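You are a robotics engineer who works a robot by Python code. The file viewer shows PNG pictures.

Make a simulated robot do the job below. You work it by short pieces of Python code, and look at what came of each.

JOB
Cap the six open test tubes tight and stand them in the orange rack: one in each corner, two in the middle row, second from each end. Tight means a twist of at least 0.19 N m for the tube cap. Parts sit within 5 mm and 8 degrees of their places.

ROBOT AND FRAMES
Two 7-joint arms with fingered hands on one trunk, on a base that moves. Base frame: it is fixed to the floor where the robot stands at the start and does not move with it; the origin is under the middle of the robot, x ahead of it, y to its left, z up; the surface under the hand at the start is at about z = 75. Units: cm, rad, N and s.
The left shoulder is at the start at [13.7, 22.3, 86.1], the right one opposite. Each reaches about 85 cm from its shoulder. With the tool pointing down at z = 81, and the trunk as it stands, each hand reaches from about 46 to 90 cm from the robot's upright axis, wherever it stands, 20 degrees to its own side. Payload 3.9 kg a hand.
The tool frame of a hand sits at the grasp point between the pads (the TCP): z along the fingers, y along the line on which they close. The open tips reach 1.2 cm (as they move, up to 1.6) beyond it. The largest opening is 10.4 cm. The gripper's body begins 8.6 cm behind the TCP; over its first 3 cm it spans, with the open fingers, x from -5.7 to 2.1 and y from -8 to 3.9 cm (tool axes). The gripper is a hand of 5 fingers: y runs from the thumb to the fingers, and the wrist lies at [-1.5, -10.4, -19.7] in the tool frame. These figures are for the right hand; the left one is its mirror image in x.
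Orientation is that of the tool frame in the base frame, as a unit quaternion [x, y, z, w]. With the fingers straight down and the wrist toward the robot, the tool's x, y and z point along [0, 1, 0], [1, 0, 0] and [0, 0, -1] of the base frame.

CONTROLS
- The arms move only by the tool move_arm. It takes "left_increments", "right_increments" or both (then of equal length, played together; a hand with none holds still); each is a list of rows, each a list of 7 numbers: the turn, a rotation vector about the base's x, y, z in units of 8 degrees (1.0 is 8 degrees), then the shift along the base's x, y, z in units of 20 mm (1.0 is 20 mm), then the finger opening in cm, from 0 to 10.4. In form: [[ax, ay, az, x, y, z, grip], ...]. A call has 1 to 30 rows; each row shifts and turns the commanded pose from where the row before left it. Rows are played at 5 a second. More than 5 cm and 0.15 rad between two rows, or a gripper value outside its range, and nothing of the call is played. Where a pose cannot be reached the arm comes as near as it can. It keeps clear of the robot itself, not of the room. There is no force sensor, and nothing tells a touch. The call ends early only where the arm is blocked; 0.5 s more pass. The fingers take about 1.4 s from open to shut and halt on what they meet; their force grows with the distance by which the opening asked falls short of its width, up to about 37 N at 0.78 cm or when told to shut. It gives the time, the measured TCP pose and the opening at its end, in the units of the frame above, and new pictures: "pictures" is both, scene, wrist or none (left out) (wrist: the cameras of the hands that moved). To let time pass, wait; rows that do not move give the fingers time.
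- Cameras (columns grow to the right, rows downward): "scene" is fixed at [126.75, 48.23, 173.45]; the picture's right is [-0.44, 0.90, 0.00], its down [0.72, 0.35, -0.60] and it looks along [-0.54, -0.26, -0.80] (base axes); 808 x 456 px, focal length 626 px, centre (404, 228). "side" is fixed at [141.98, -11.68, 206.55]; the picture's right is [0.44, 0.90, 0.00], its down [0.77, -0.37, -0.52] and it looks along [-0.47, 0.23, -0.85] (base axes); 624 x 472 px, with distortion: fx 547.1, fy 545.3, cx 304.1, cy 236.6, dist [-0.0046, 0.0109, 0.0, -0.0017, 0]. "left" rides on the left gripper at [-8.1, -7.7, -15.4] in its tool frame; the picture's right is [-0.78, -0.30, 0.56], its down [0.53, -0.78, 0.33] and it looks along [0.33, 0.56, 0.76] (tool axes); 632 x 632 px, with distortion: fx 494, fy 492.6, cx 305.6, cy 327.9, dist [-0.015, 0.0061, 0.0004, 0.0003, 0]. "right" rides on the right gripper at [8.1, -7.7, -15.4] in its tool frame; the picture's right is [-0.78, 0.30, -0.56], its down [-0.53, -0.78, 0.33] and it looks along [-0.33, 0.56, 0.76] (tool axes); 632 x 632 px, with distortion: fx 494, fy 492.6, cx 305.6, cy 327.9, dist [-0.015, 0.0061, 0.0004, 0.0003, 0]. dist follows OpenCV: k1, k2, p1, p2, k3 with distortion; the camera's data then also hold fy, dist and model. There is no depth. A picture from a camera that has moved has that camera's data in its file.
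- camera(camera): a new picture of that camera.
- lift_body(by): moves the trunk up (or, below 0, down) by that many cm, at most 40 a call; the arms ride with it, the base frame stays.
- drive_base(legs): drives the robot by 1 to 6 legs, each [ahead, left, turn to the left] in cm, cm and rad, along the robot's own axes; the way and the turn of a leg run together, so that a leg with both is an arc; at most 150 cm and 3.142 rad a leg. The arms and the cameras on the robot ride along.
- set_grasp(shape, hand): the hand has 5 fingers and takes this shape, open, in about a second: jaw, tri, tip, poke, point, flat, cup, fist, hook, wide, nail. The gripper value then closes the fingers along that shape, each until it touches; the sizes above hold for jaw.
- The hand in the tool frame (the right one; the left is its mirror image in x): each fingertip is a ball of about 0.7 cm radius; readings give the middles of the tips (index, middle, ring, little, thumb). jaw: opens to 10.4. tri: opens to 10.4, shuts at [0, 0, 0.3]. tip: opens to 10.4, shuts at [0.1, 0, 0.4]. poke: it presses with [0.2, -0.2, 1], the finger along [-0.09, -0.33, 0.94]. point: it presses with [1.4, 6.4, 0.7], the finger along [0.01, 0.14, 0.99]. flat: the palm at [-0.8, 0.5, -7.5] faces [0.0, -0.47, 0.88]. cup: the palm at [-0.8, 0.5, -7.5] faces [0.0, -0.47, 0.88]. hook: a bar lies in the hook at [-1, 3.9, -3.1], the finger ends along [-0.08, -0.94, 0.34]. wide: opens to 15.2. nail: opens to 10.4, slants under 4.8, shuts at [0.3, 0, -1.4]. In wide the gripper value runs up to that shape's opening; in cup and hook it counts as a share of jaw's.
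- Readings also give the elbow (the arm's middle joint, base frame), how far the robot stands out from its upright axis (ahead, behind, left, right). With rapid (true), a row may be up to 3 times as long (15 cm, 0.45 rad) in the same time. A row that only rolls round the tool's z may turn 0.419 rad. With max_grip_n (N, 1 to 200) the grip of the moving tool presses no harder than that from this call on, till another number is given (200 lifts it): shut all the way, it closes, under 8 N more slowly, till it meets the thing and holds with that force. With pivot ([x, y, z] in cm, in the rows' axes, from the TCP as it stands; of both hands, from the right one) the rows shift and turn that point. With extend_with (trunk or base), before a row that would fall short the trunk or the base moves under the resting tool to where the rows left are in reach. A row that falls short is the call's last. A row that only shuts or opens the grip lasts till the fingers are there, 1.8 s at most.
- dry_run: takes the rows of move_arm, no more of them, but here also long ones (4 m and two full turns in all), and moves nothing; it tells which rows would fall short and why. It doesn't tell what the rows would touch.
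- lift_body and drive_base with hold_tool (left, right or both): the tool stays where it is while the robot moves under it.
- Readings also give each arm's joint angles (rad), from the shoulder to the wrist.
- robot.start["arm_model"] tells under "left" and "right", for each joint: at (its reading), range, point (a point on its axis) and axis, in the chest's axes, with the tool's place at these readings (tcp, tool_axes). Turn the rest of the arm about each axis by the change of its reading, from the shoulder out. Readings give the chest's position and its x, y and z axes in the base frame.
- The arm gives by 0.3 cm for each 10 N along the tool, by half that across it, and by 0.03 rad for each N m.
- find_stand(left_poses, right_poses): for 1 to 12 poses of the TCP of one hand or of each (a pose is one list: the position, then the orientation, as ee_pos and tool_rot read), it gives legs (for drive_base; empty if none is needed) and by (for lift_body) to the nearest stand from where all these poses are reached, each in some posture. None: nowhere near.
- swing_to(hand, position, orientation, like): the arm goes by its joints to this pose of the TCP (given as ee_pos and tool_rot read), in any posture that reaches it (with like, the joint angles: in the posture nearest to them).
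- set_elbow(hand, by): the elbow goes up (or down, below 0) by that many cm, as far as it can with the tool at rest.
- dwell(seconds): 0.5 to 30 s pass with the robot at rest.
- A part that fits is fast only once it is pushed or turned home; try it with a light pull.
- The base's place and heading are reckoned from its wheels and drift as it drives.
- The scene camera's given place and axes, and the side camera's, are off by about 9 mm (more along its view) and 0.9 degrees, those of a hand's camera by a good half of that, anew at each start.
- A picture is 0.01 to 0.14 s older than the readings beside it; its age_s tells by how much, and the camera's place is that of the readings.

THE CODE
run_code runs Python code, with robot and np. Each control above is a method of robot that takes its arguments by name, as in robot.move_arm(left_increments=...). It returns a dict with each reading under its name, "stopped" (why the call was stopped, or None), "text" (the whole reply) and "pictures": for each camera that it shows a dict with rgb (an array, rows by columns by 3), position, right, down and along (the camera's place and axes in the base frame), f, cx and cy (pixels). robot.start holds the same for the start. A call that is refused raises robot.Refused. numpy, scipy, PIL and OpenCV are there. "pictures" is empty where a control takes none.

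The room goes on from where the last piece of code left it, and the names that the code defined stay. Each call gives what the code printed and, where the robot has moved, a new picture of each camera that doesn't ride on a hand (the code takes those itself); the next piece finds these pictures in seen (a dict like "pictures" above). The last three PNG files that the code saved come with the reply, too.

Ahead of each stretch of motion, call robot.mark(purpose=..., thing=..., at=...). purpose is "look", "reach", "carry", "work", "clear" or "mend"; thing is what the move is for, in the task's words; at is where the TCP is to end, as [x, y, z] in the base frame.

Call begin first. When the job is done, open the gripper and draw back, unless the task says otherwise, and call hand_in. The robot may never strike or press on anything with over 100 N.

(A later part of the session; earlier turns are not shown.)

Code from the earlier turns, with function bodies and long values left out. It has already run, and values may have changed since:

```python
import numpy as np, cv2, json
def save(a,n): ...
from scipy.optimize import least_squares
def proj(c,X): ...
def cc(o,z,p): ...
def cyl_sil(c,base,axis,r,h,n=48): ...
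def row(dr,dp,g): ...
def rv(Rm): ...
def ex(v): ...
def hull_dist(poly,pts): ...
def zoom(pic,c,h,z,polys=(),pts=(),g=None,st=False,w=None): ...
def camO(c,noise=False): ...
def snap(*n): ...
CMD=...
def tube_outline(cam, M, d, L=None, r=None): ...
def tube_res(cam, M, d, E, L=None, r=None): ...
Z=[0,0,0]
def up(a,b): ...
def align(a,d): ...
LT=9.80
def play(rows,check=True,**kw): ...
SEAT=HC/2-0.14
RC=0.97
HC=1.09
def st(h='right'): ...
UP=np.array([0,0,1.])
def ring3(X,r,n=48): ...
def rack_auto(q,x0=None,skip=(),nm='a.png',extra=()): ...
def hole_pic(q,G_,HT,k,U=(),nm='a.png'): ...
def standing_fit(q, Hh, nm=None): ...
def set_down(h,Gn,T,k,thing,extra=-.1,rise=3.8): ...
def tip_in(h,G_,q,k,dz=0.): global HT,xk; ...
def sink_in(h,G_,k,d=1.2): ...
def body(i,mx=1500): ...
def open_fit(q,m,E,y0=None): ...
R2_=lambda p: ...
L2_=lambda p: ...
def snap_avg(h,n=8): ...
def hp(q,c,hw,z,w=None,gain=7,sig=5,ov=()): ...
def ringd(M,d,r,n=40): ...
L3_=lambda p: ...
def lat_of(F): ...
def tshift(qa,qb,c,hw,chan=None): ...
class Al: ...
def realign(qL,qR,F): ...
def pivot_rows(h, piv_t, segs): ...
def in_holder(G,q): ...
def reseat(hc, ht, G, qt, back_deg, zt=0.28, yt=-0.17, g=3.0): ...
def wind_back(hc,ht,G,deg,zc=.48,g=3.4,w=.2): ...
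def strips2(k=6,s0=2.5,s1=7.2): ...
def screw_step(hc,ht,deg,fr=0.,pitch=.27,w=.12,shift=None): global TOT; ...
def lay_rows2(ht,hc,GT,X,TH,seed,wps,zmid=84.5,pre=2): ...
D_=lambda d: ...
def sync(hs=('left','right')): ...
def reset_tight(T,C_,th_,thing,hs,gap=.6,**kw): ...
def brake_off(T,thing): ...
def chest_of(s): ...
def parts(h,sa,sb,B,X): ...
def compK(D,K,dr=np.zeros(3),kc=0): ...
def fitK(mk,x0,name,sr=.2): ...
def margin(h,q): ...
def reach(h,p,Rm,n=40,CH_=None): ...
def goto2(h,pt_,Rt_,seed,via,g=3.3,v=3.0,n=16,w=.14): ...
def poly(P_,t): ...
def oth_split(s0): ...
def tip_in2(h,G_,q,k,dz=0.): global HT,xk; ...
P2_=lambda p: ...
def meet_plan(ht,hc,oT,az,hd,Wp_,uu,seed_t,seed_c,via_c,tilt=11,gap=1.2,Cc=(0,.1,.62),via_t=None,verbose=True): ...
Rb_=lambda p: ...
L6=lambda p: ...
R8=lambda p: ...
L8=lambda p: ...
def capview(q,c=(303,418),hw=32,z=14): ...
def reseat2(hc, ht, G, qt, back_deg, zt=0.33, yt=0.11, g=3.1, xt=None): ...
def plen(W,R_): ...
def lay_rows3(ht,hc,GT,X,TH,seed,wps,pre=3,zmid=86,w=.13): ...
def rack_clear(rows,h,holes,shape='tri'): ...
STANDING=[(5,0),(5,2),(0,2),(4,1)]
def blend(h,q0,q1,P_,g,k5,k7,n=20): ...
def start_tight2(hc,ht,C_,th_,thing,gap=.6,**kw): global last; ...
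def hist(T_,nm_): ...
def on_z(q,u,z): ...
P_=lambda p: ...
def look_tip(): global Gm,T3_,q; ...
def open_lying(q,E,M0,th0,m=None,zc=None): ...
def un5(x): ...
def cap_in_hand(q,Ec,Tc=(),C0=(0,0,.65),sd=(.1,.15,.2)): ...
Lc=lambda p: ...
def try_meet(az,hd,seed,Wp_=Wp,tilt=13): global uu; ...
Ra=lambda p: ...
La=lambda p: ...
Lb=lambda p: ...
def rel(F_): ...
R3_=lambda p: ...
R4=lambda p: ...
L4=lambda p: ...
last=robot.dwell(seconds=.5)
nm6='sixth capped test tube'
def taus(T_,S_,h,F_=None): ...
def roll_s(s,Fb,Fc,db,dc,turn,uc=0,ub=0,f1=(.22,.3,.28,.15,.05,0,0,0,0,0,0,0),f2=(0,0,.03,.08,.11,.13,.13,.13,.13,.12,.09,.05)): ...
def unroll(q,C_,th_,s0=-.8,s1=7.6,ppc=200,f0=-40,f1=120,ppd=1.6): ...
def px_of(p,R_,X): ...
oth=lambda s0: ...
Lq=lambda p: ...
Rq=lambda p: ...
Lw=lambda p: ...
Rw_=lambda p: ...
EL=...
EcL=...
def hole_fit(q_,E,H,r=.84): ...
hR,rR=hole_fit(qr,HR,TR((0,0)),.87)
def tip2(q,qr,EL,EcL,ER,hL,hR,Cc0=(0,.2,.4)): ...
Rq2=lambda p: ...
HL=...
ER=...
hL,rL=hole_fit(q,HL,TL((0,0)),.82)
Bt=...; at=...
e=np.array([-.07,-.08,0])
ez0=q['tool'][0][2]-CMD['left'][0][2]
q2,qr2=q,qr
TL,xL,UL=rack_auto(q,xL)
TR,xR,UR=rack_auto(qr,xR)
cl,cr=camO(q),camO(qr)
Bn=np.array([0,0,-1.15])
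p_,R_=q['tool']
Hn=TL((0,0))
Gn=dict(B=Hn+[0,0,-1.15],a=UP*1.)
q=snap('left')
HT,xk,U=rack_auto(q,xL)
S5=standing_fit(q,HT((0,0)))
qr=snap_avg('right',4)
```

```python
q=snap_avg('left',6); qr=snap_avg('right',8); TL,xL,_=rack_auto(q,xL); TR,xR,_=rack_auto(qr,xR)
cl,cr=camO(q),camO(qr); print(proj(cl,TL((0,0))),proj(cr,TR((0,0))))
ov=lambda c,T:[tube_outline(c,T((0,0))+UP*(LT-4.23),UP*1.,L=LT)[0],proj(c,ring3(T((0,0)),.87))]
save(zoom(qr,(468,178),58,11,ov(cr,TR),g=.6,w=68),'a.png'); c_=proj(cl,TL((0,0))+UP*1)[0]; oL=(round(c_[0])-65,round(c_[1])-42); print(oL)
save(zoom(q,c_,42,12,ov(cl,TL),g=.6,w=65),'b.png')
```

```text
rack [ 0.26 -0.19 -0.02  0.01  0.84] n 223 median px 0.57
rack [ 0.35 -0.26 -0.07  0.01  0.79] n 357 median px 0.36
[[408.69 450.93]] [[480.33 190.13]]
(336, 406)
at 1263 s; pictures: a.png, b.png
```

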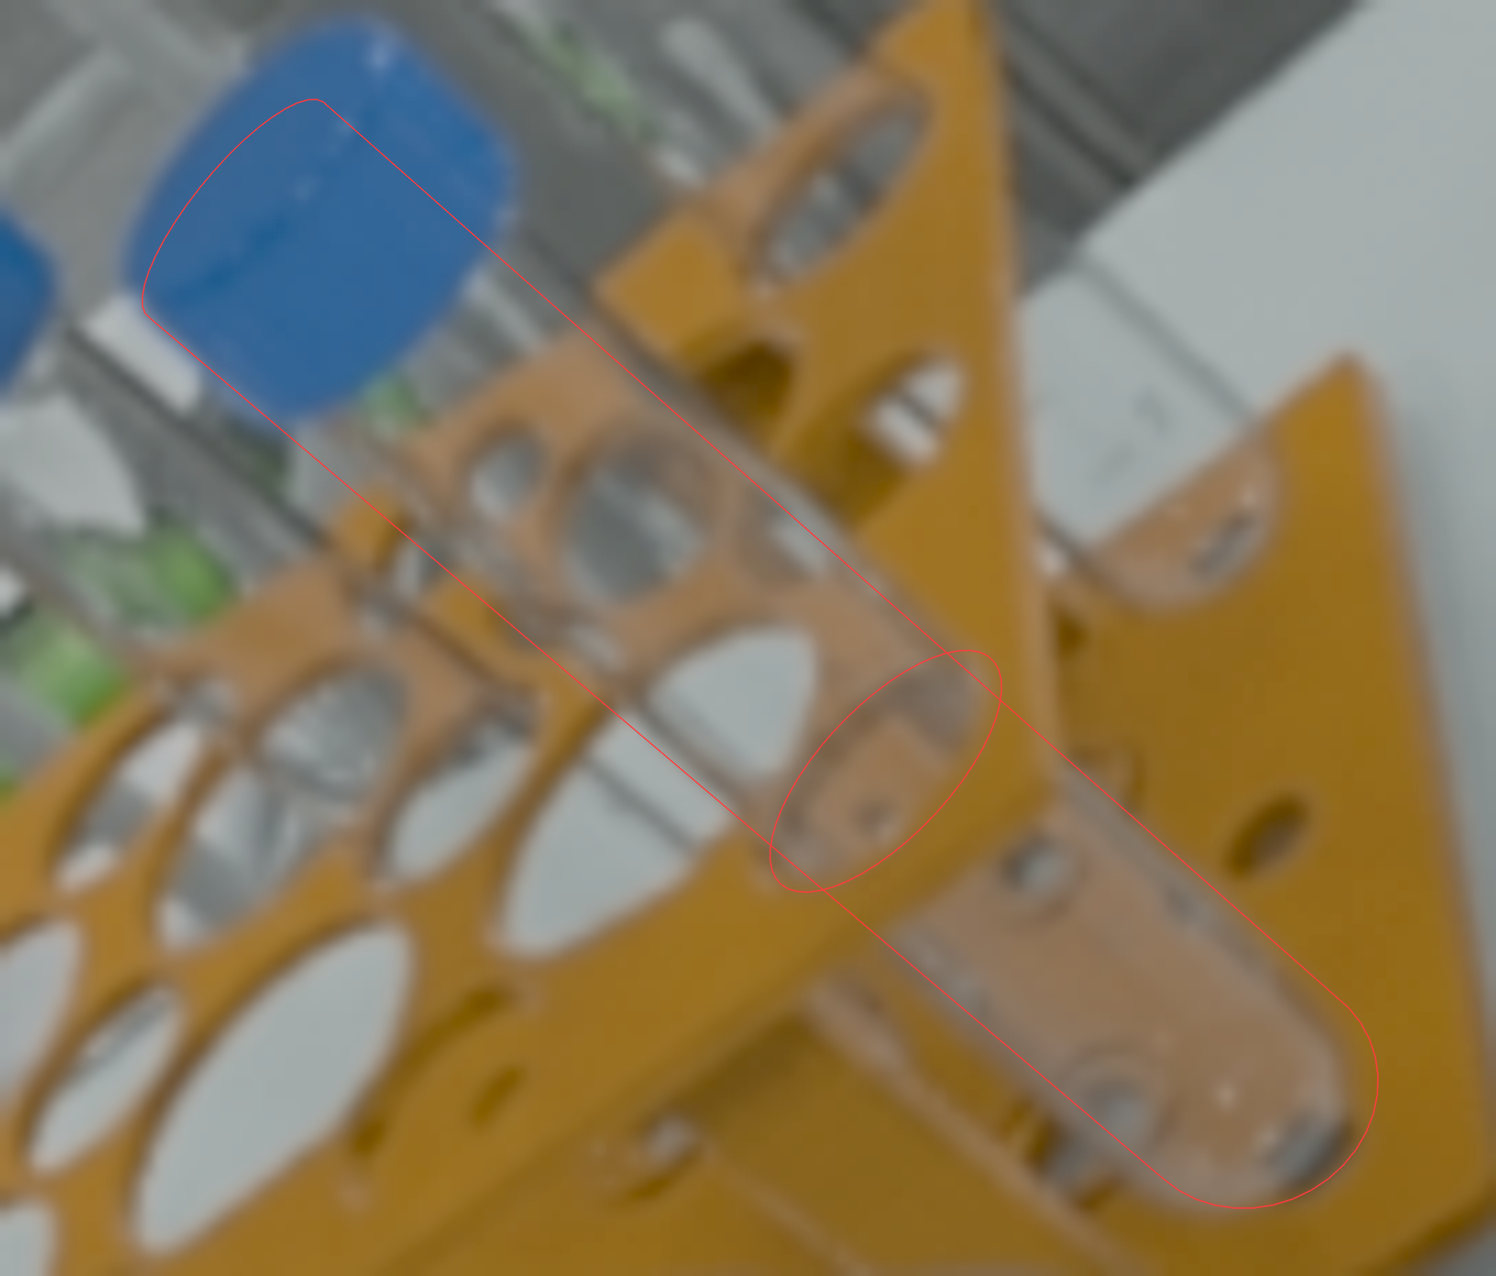

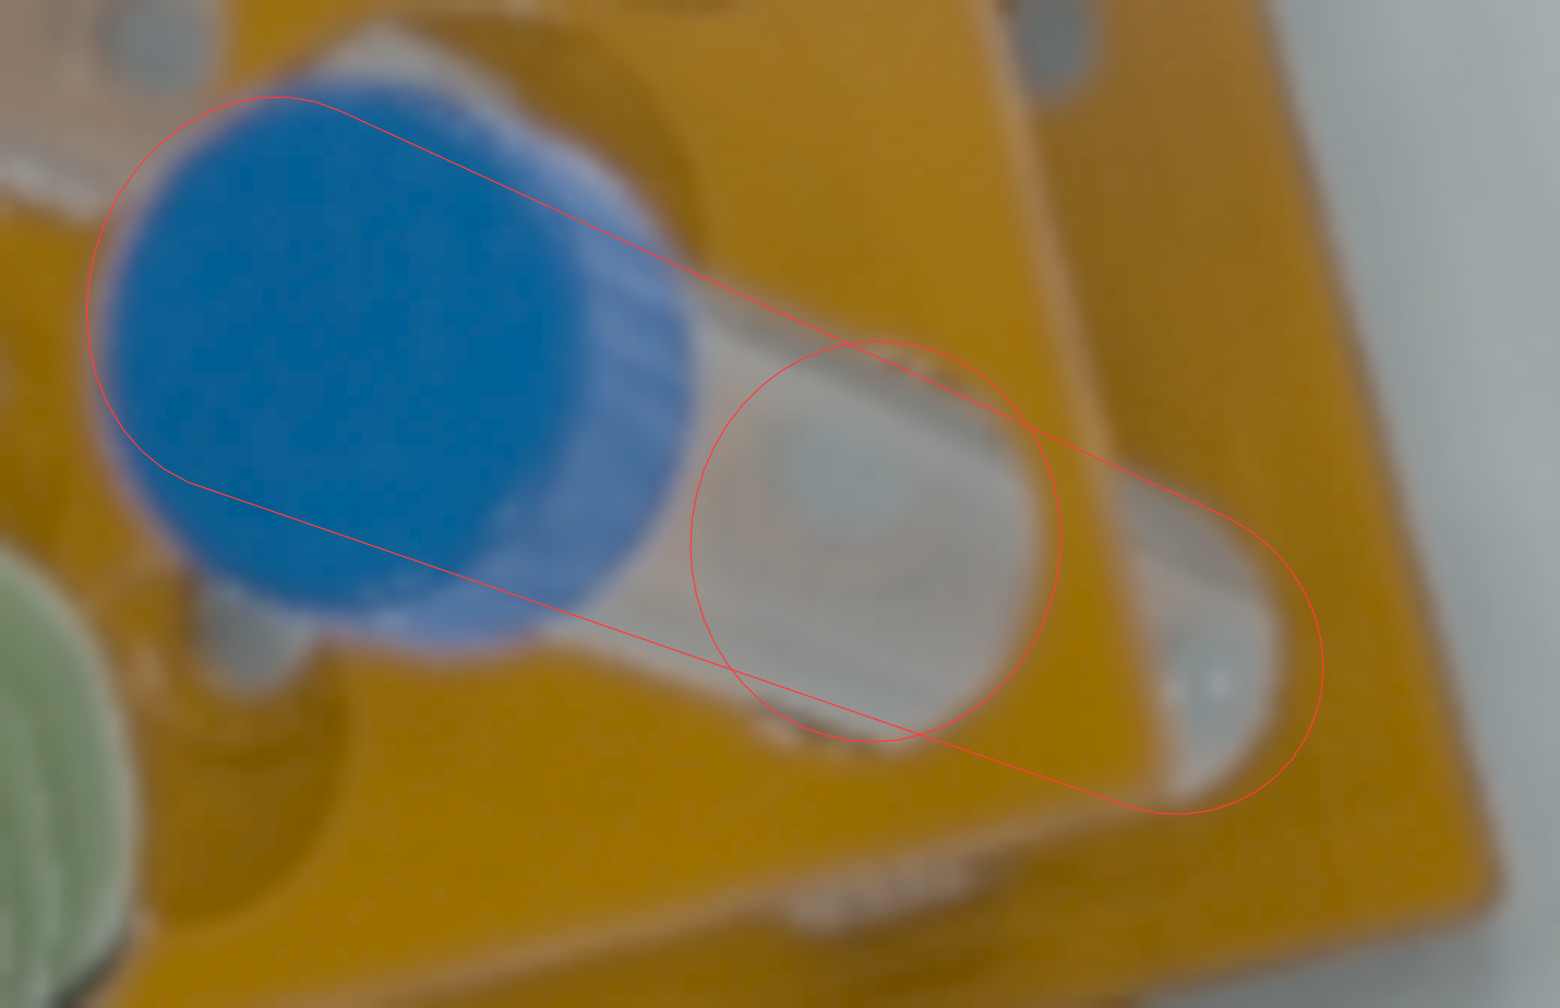

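```python
Ra_=lambda P:np.array([cc((400,120),11,p) for p in P]); La_=lambda P:np.array([cc((336,406),12,p) for p in P])
cR=Ra_([(345,18),(280,45),(200,125),(140,215),(122,280),(140,320),(200,378),(260,422),(320,418),(400,372),(470,285),(515,190),(500,135),(440,72),(395,28)])
tR=Ra_([(1080,785),(1200,890),(1300,990),(1340,1060),(900,950),(1000,1040),(1150,1180),(1220,1215),(620,315),(760,445),(900,585),(620,705),(730,800)])
cL=La_([(370,72),(270,95),(170,175),(115,280),(100,370),(120,480),(190,575),(380,645),(450,655),(540,635),(630,570),(685,470),(697,380),(675,265),(620,180),(540,125)])
tL=La_([(720,272),(820,322),(1130,465),(1215,515),(1270,590),(1285,660),(1255,750),(1195,802),(580,650),(720,700)])
def stand2(hl,hr):
    def f(x):
        a=up(*x[3:5]); B=x[:3]; M=B+a*LT; C=M-a*SEAT; o=[]
        for cam,h_,tE,cE,k in((cl,hl,tL,cL,5),(cr,hr,tR,cR,6)):
            o+=[(tube_res(cam,M+h_,a,tE,L=LT,r=.755)-x[k])/.6,(hull_dist(cyl_sil(cam,C+h_-a*HC/2,a,RC,HC),cE)-x[k])/.6]
        return np.r_[np.concatenate(o),x[5:7]/.7]
    s=least_squares(f,[0,0,-4.2,0,0,0,0],loss='soft_l1'); a=up(*s.x[3:5]); B=s.x[:3]
    print('foot - hole',np.round(B,2),'at plate',np.round(B-a*B[2]/a[2],2),'middle',np.round(B+a*LT/2,2),'cap',np.round(B+a*(LT-SEAT),2),'tilt %.1f'%np.degrees(np.arccos(a[2])),np.round(s.x[5:],1),'rms %.2f'%s.fun.std()); return B,a
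stand2(TL((0,0)),TR((0,0))); Bs,as_=stand2(TL((0,0))+[-.07,.04,0],TR((0,0))+[-.02,.03,0])
for k in STANDING:
    try: print(k,end=' '); standing_fit(qr,TR(k))
    except Exception as e: print(e)
print(np.round(TR((0,0)),2),np.round(TL((0,0)),2))
save(zoom(qr,(330,250),170,3,g=.6,w=250),'a.png')
```

```text
foot - hole [ 0.06  0.21 -4.08] at plate [-0.07 -0.08  0.  ] middle [-0.09 -0.13  0.8 ] cap [-0.23 -0.45  5.29] tilt 4.4 [0.2 0.1] rms 0.84
foot - hole [ 0.13  0.19 -4.11] at plate [ 0.   -0.09  0.  ] middle [-0.02 -0.14  0.77] cap [-0.16 -0.46  5.26] tilt 4.3 [0.3 0.1] rms 0.87
(5, 0) cap [78.71 33.83 84.92] tilt 1.2 cap - hole [ 0.01 -0.11  5.25] cost 1.3/35
(5, 2) cap [84.02 33.34 84.9 ] tilt 25.7 cap - hole [-1.3  -2.15  5.23] cost 14.7/45
(0, 2) cap [89.28 18.8  84.95] tilt 0.5 cap - hole [ 0.06 -0.01  5.27] cost 1.1/42
(4, 1) cap [84.14 32.4  85.03] tilt 17.5 cap - hole [1.34 1.02 5.35] cost 26.2/45
(1, 1) cap [86.48 21.65 83.9 ] tilt 18.5 cap - hole [1.35 0.28 4.23] cost 50.5/59
(0, 0) cap [82.72 17.89 85.11] tilt 6.5 cap - hole [0.11 0.63 5.43] cost 49.9/68
[82.61 17.26 79.68] [82.57 17.32 79.72]
at 1263 s; pictures: a.png
```

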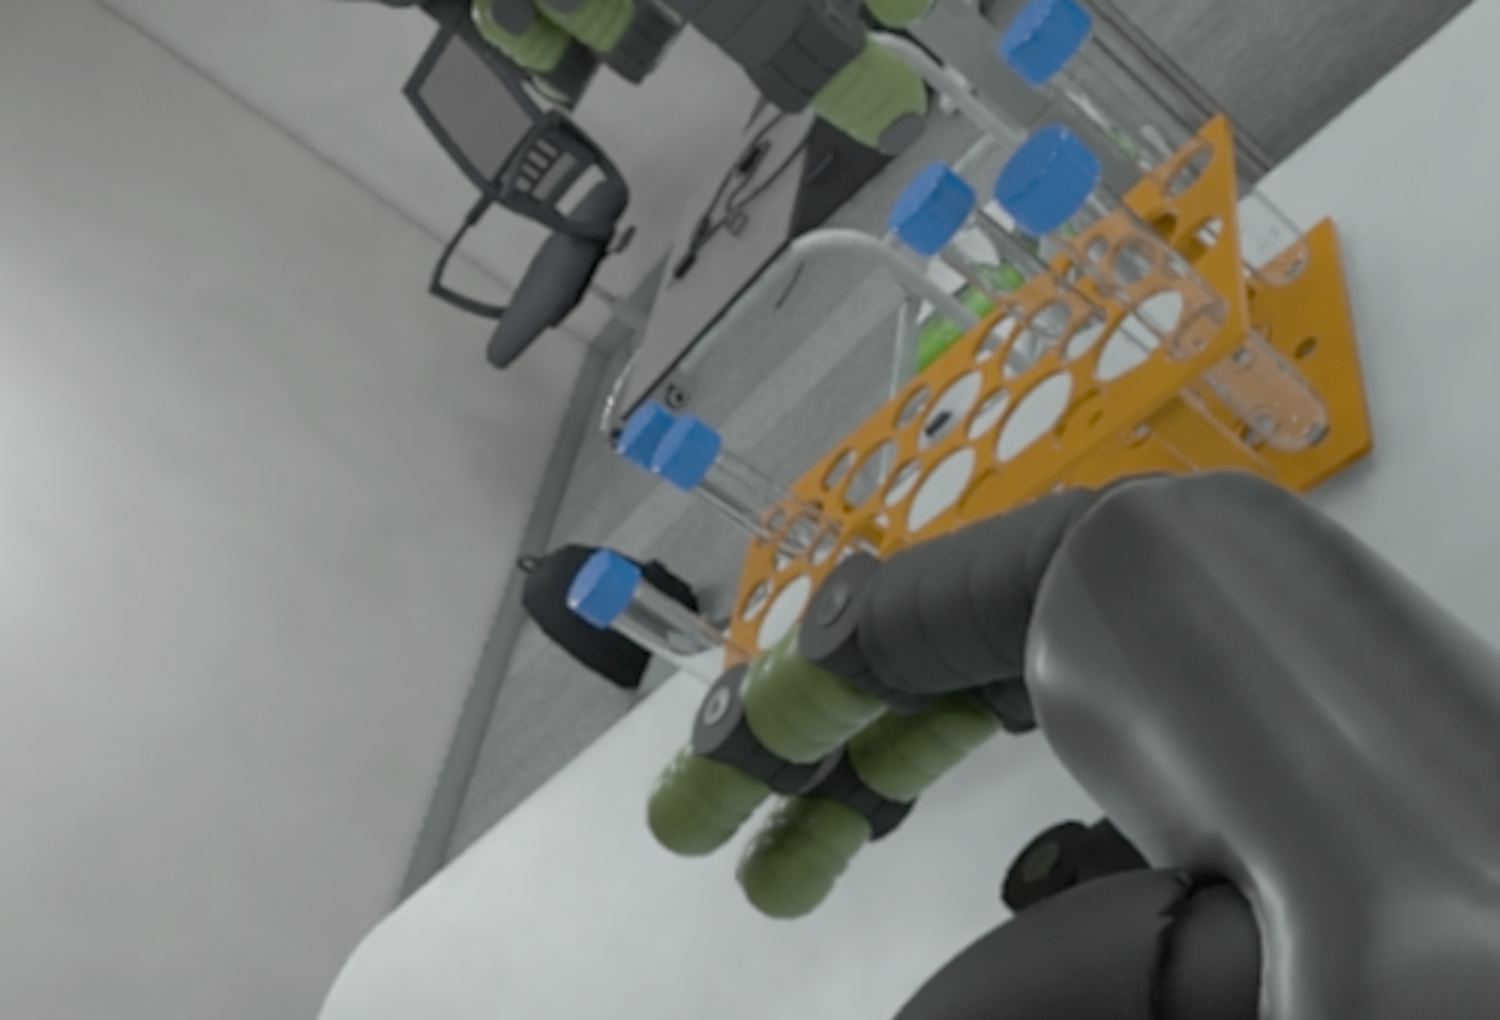

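```python
sync(('left',)); Hc=TL((0,0))+[-.05,.03,0]; Cw=Hc+Bs+as_*(LT-SEAT); p_,R_=q['tool']; pl,Rl=CMD['left']
v=rv(align(-R_[:,2],as_))*.8; Rn=ex(v)@R_; pn=Cw-Rn@np.array([0,.12,.47]); d=pn-p_; print(np.round(Cw,2),np.round(d,2),np.round(np.degrees(v),1))
rows={'left':[row(v*f,d*[f,f,g],3.2) for f,g in((.4,.15),(.4,.3),(.2,.3),(0,.18),(0,.07))]}; print(rack_clear(rows,'left',[k for k in STANDING if k!=(0,0)]))
robot.mark(purpose='mend',thing='sixth test tube leans in its hole: take its cap to stand it straight',at=[float(x) for x in pl+d])
play(rows,free=False); play({'left':[row(Z,Z,0)]},free=False,max_grip_n=10); st('left'); print(last['stopped'])
qa,qra=q,qr; q=snap_avg('left',6); qr=snap_avg('right',8); TL,xL,_=rack_auto(q,xL); TR,xR,_=rack_auto(qr,xR); cl,cr=camO(q),camO(qr)
save(zoom(qr,(468,178),58,11,ov(cr,TR),g=.6,w=68),'a.png'); c_=proj(cl,TL((0,0))+UP*1)[0]; oL=(round(c_[0])-80,round(c_[1])-52); print(oL)
save(zoom(q,c_,52,10,ov(cl,TL),g=.6,w=80),'b.png')
```

```text
left bookkeeping off by [-0.01  0.01 -0.02]
[82.36 16.9  84.98] [-0.22 -0.53 -4.2 ] [ 2.7 -0.4  0.1]
[3.1 2.7 2.  1.5 1.3 1.2]
   left err [-0.12 -0.02 -0.01] [-0. -0. -0.]
   left err [-0.11  0.    0.01] [-0. -0. -0.]
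   left w 1.39 I [-0.91, 1.25, 0.24] M [0.84, 1.35, 0.35] T [-0.06, -1.26, 0.24]
None
rack [ 0.17 -0.2   0.01  0.01  0.82] n 123 median px 0.53
rack [ 0.42 -0.17 -0.14  0.01  0.81] n 352 median px 0.39
(275, 376)
at 1266 s; pictures: scene, side, a.png, b.png
```

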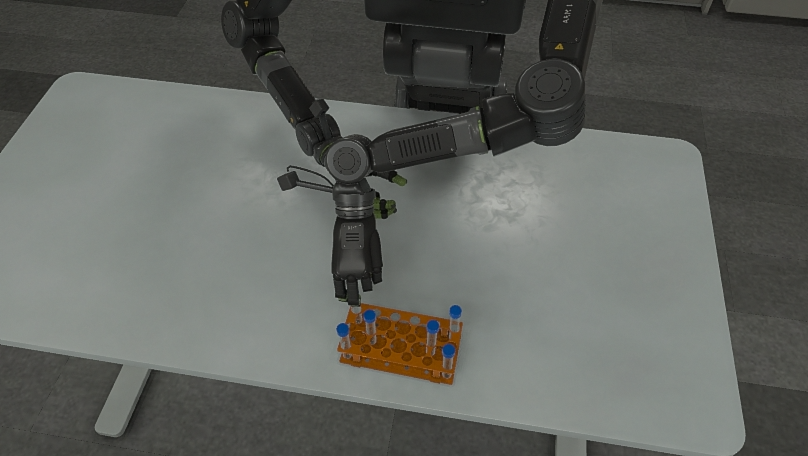

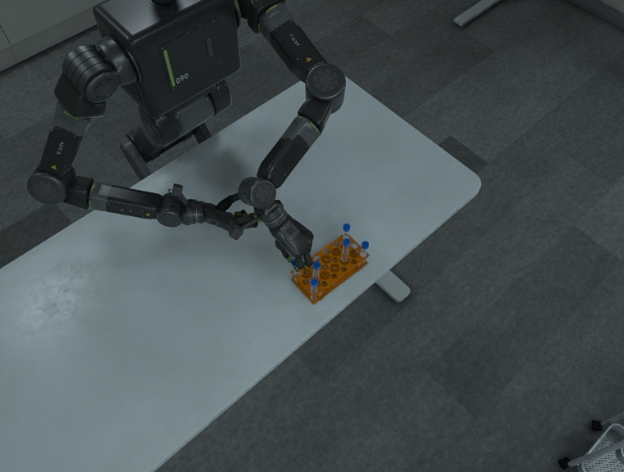

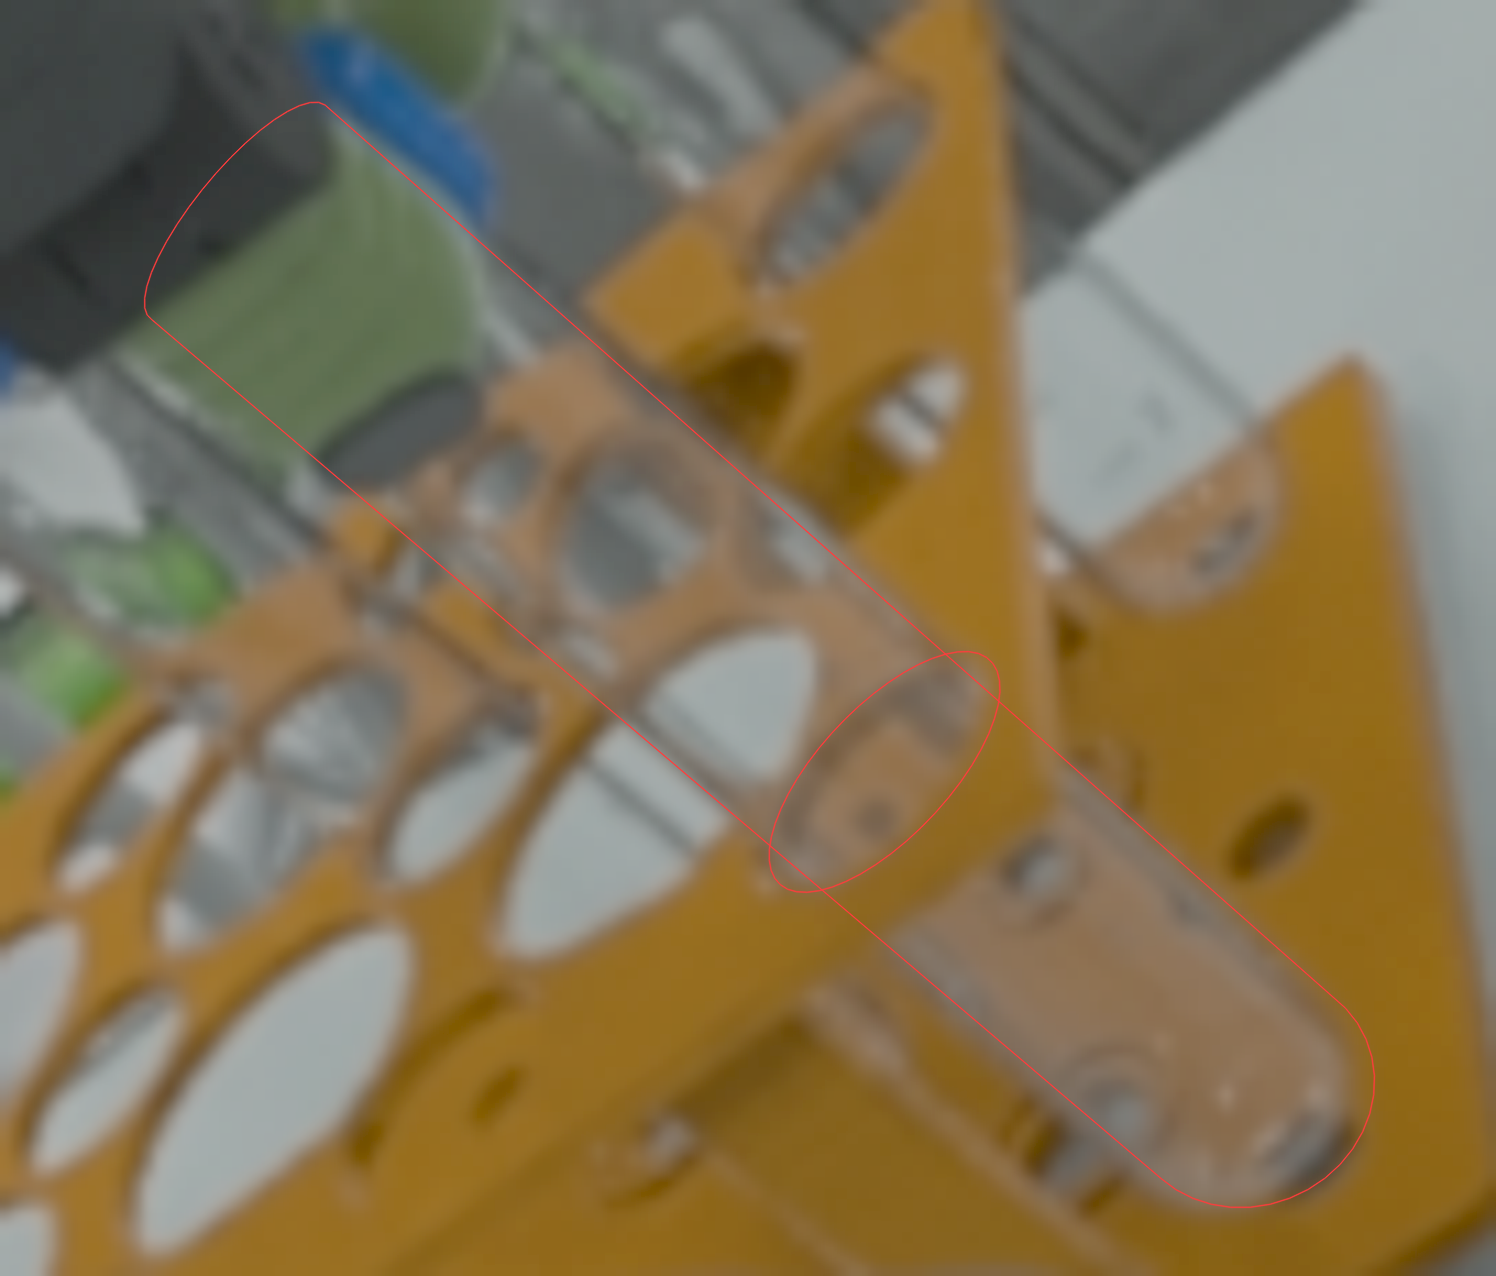

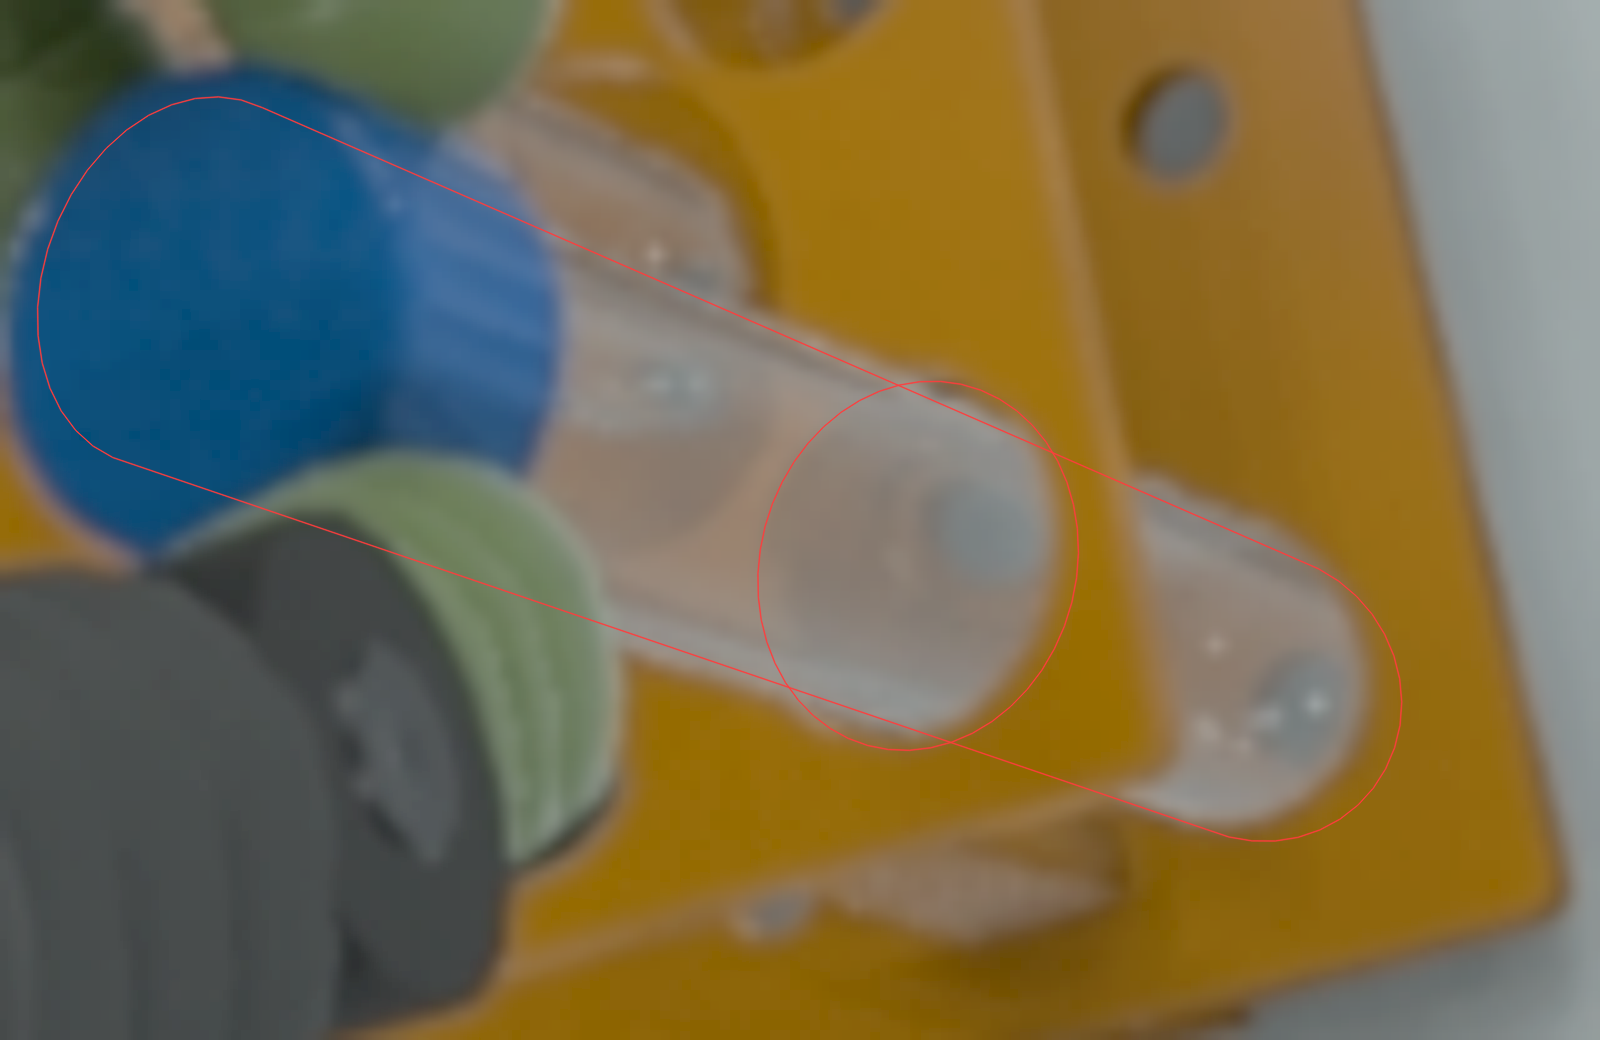

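```python
La_=lambda P:np.array([cc((275,376),10,p) for p in P])
cR=Ra_([(320,30),(360,40),(440,110),(488,165),(490,210)])
tR=Ra_([(760,460),(900,588),(1080,787),(1200,890),(1300,990),(1340,1060),(620,715),(730,808),(900,952),(1000,1042),(1150,1180),(1220,1215)])
cL=La_([(240,65),(150,85),(60,170),(12,290),(10,400),(50,490),(130,555),(500,180),(548,260),(562,340),(545,450)])
tL=La_([(790,318),(880,362),(1150,470),(1270,520),(1335,580),(1365,670),(1350,750),(1300,803),(1230,826),(640,655),(770,700),(1140,803)])
stand2(TL((0,0)),TR((0,0))); hl_=TL((0,0))+[-.04,.04,0]; Bs,as_=stand2(hl_,TR((0,0))+[-.02,.03,0])
p_,R_=q['tool']; Xp=Bs-as_*Bs[2]/as_[2]; v=rv(align(as_,UP*1.)); arm=hl_+Xp-p_; d=-Xp+(arm-ex(v)@arm); print(np.round(np.degrees(v),1),np.round(d,2),'cap in hand',np.round(R_.T@(hl_+Bs+as_*(LT-SEAT)-p_),2))
ROWS={'left':[row(v*f,d*f+UP*z_,0) for f,z_ in((0,.22),(.35,.03),(.45,0),(.2,-.1),(0,-.15))]}
```

```text
foot - hole [ 0.13  0.18 -4.11] at plate [-0.01 -0.03  0.  ] middle [-0.03 -0.07  0.78] cap [-0.18 -0.29  5.28] tilt 3.4 [-0.  -0.1] rms 1.14
foot - hole [ 0.18  0.16 -4.14] at plate [ 0.04 -0.04  0.  ] middle [ 0.02 -0.08  0.75] cap [-0.13 -0.3   5.24] tilt 3.4 [ 0.1 -0.1] rms 1.15
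[-2.8  1.9 -0. ] [0.15 0.33 0.03] cap in hand [0.18 0.29 0.56]
at 1266 s; pictures: none, as the robot has not moved
```

```python
v=np.radians([-2.8,1.5,0]); d=-Xp*[.5,1,0]+(arm-ex(v)@arm)*[1,1,0]; print(d)
robot.mark(purpose='mend',thing='stand the sixth test tube straight in its hole',at=[float(x) for x in CMD['left'][0]+d])
play({'left':[row(v*f,d*f+UP*z_,0) for f,z_ in((0,.22),(.35,.03),(.45,0),(.2,-.1),(0,-.15))]},free=False); st('left'); print(last['stopped'])
q=snap_avg('left',6); qr=snap_avg('right',8); TL,xL,_=rack_auto(q,xL); TR,xR,_=rack_auto(qr,xR); cl,cr=camO(q),camO(qr)
ov=lambda c,T:[tube_outline(c,T((0,0))+UP*(LT-4.12),UP*1.,L=LT)[0],proj(c,ring3(T((0,0)),.87))]
save(zoom(qr,(468,178),58,11,ov(cr,TR),g=.6,w=68),'a.png'); save(zoom(q,(355,428),52,10,ov(cl,TL),g=.6,w=80),'b.png')
```

```text
[0.13 0.32 0.  ]
   left err [-0.01 -0.01  0.  ] [ 0.  0. -0.]
   left w 1.39 I [-0.91, 1.25, 0.24] M [0.84, 1.35, 0.35] T [-0.06, -1.26, 0.24]
None
rack [ 0.23 -0.16 -0.1   0.01  0.82] n 120 median px 0.59
rack [ 0.31 -0.32 -0.03  0.01  0.8 ] n 357 median px 0.37
at 1268 s; pictures: scene, side, a.png, b.png
```

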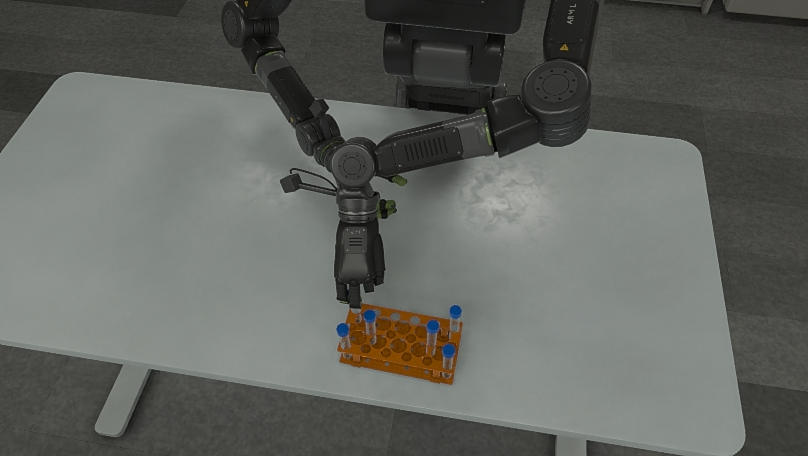

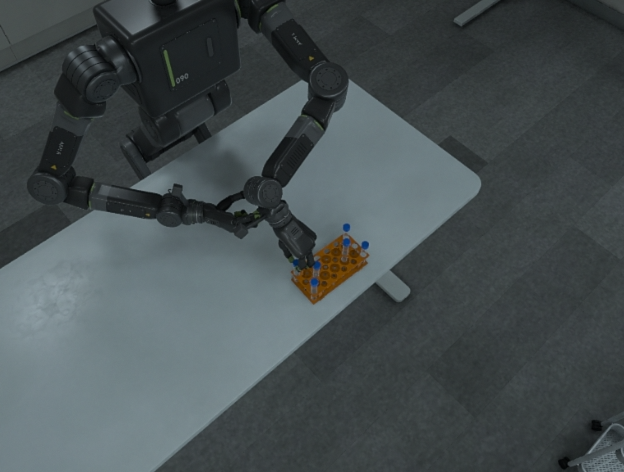

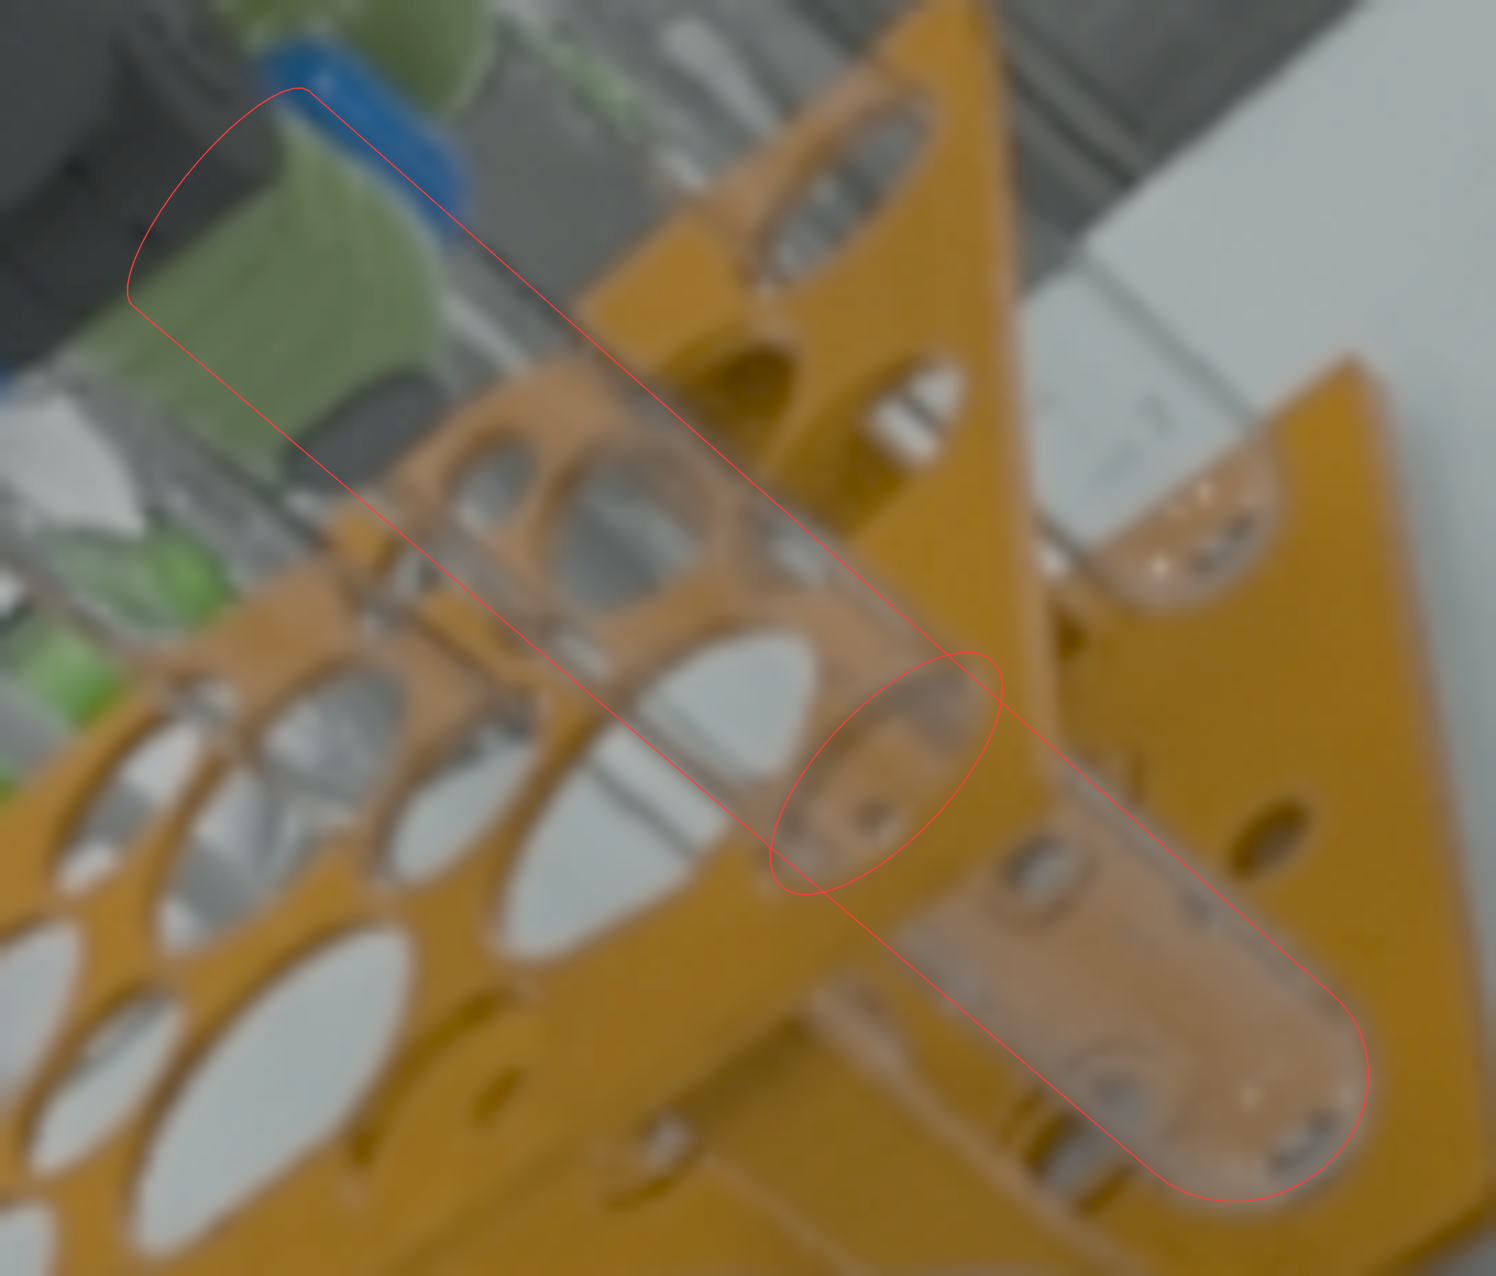

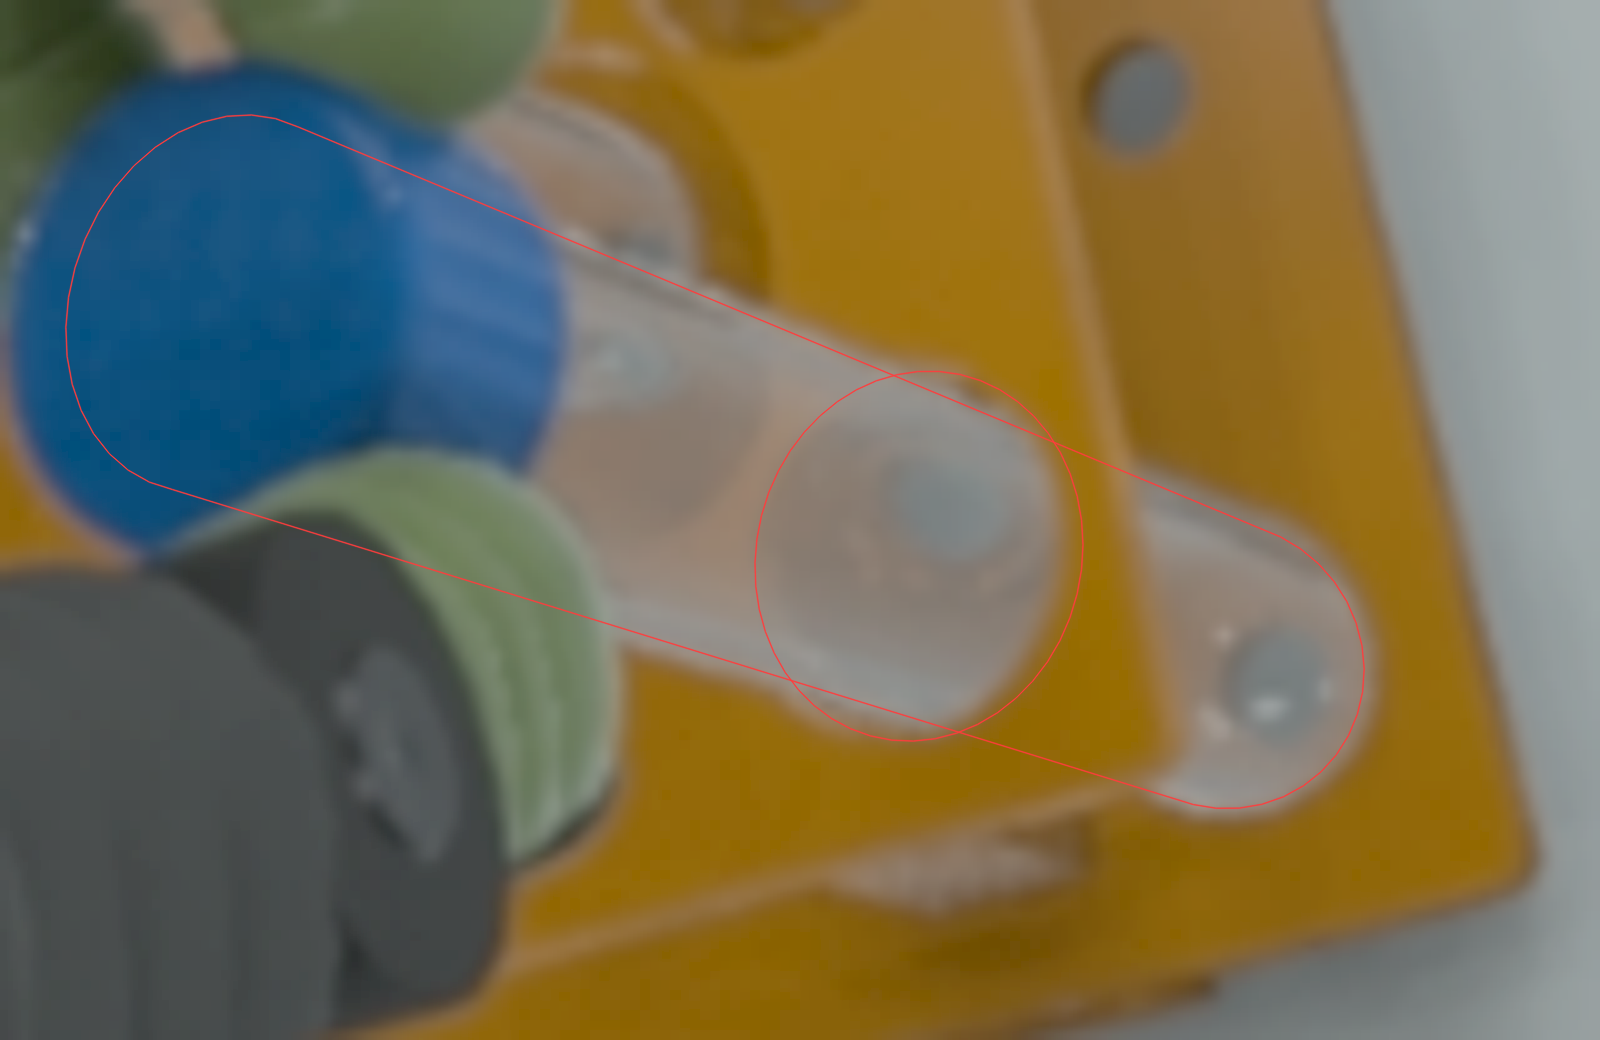

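```python
robot.mark(purpose='clear',thing='let go of the sixth test tube in the rack',at=[float(x) for x in CMD['left'][0]+UP*4.4])
play({'left':[row(Z,Z,3.2)]},free=False); play({'left':[row(Z,UP*4.4*f,3.2) for f in(.2,.38,.42)]},free=False); print(last['stopped'])
q=snap_avg('left',6); qr=snap_avg('right',8); TL,xL,_=rack_auto(q,xL); TR,xR,_=rack_auto(qr,xR); cl,cr=camO(q),camO(qr); S5=standing_fit(q,TL((0,0)))
save(zoom(qr,(468,178),58,11,ov(cr,TR),g=.6,w=68),'a.png'); c_=proj(cl,TL((0,0))+UP*1)[0]; oL=(round(c_[0])-65,round(c_[1])-42); print(oL); save(zoom(q,c_,42,12,ov(cl,TL),g=.6,w=65),'b.png')
```

```text
left err [-0.01 -0.01  0.01] [-0. -0. -0.]
   left err [-0.09 -0.04 -0.07] [ 0.  0. -0.]
None
rack [ 0.25 -0.33 -0.    0.    0.85] n 226 median px 0.64
rack [ 0.34 -0.24 -0.04  0.01  0.8 ] n 364 median px 0.37
cap [82.39 17.09 84.94] tilt 1.5 cap - hole [-0.06 -0.12  5.2 ] cost 2.4/69
(331, 400)
at 1270 s; pictures: scene, side, a.png, b.png
```

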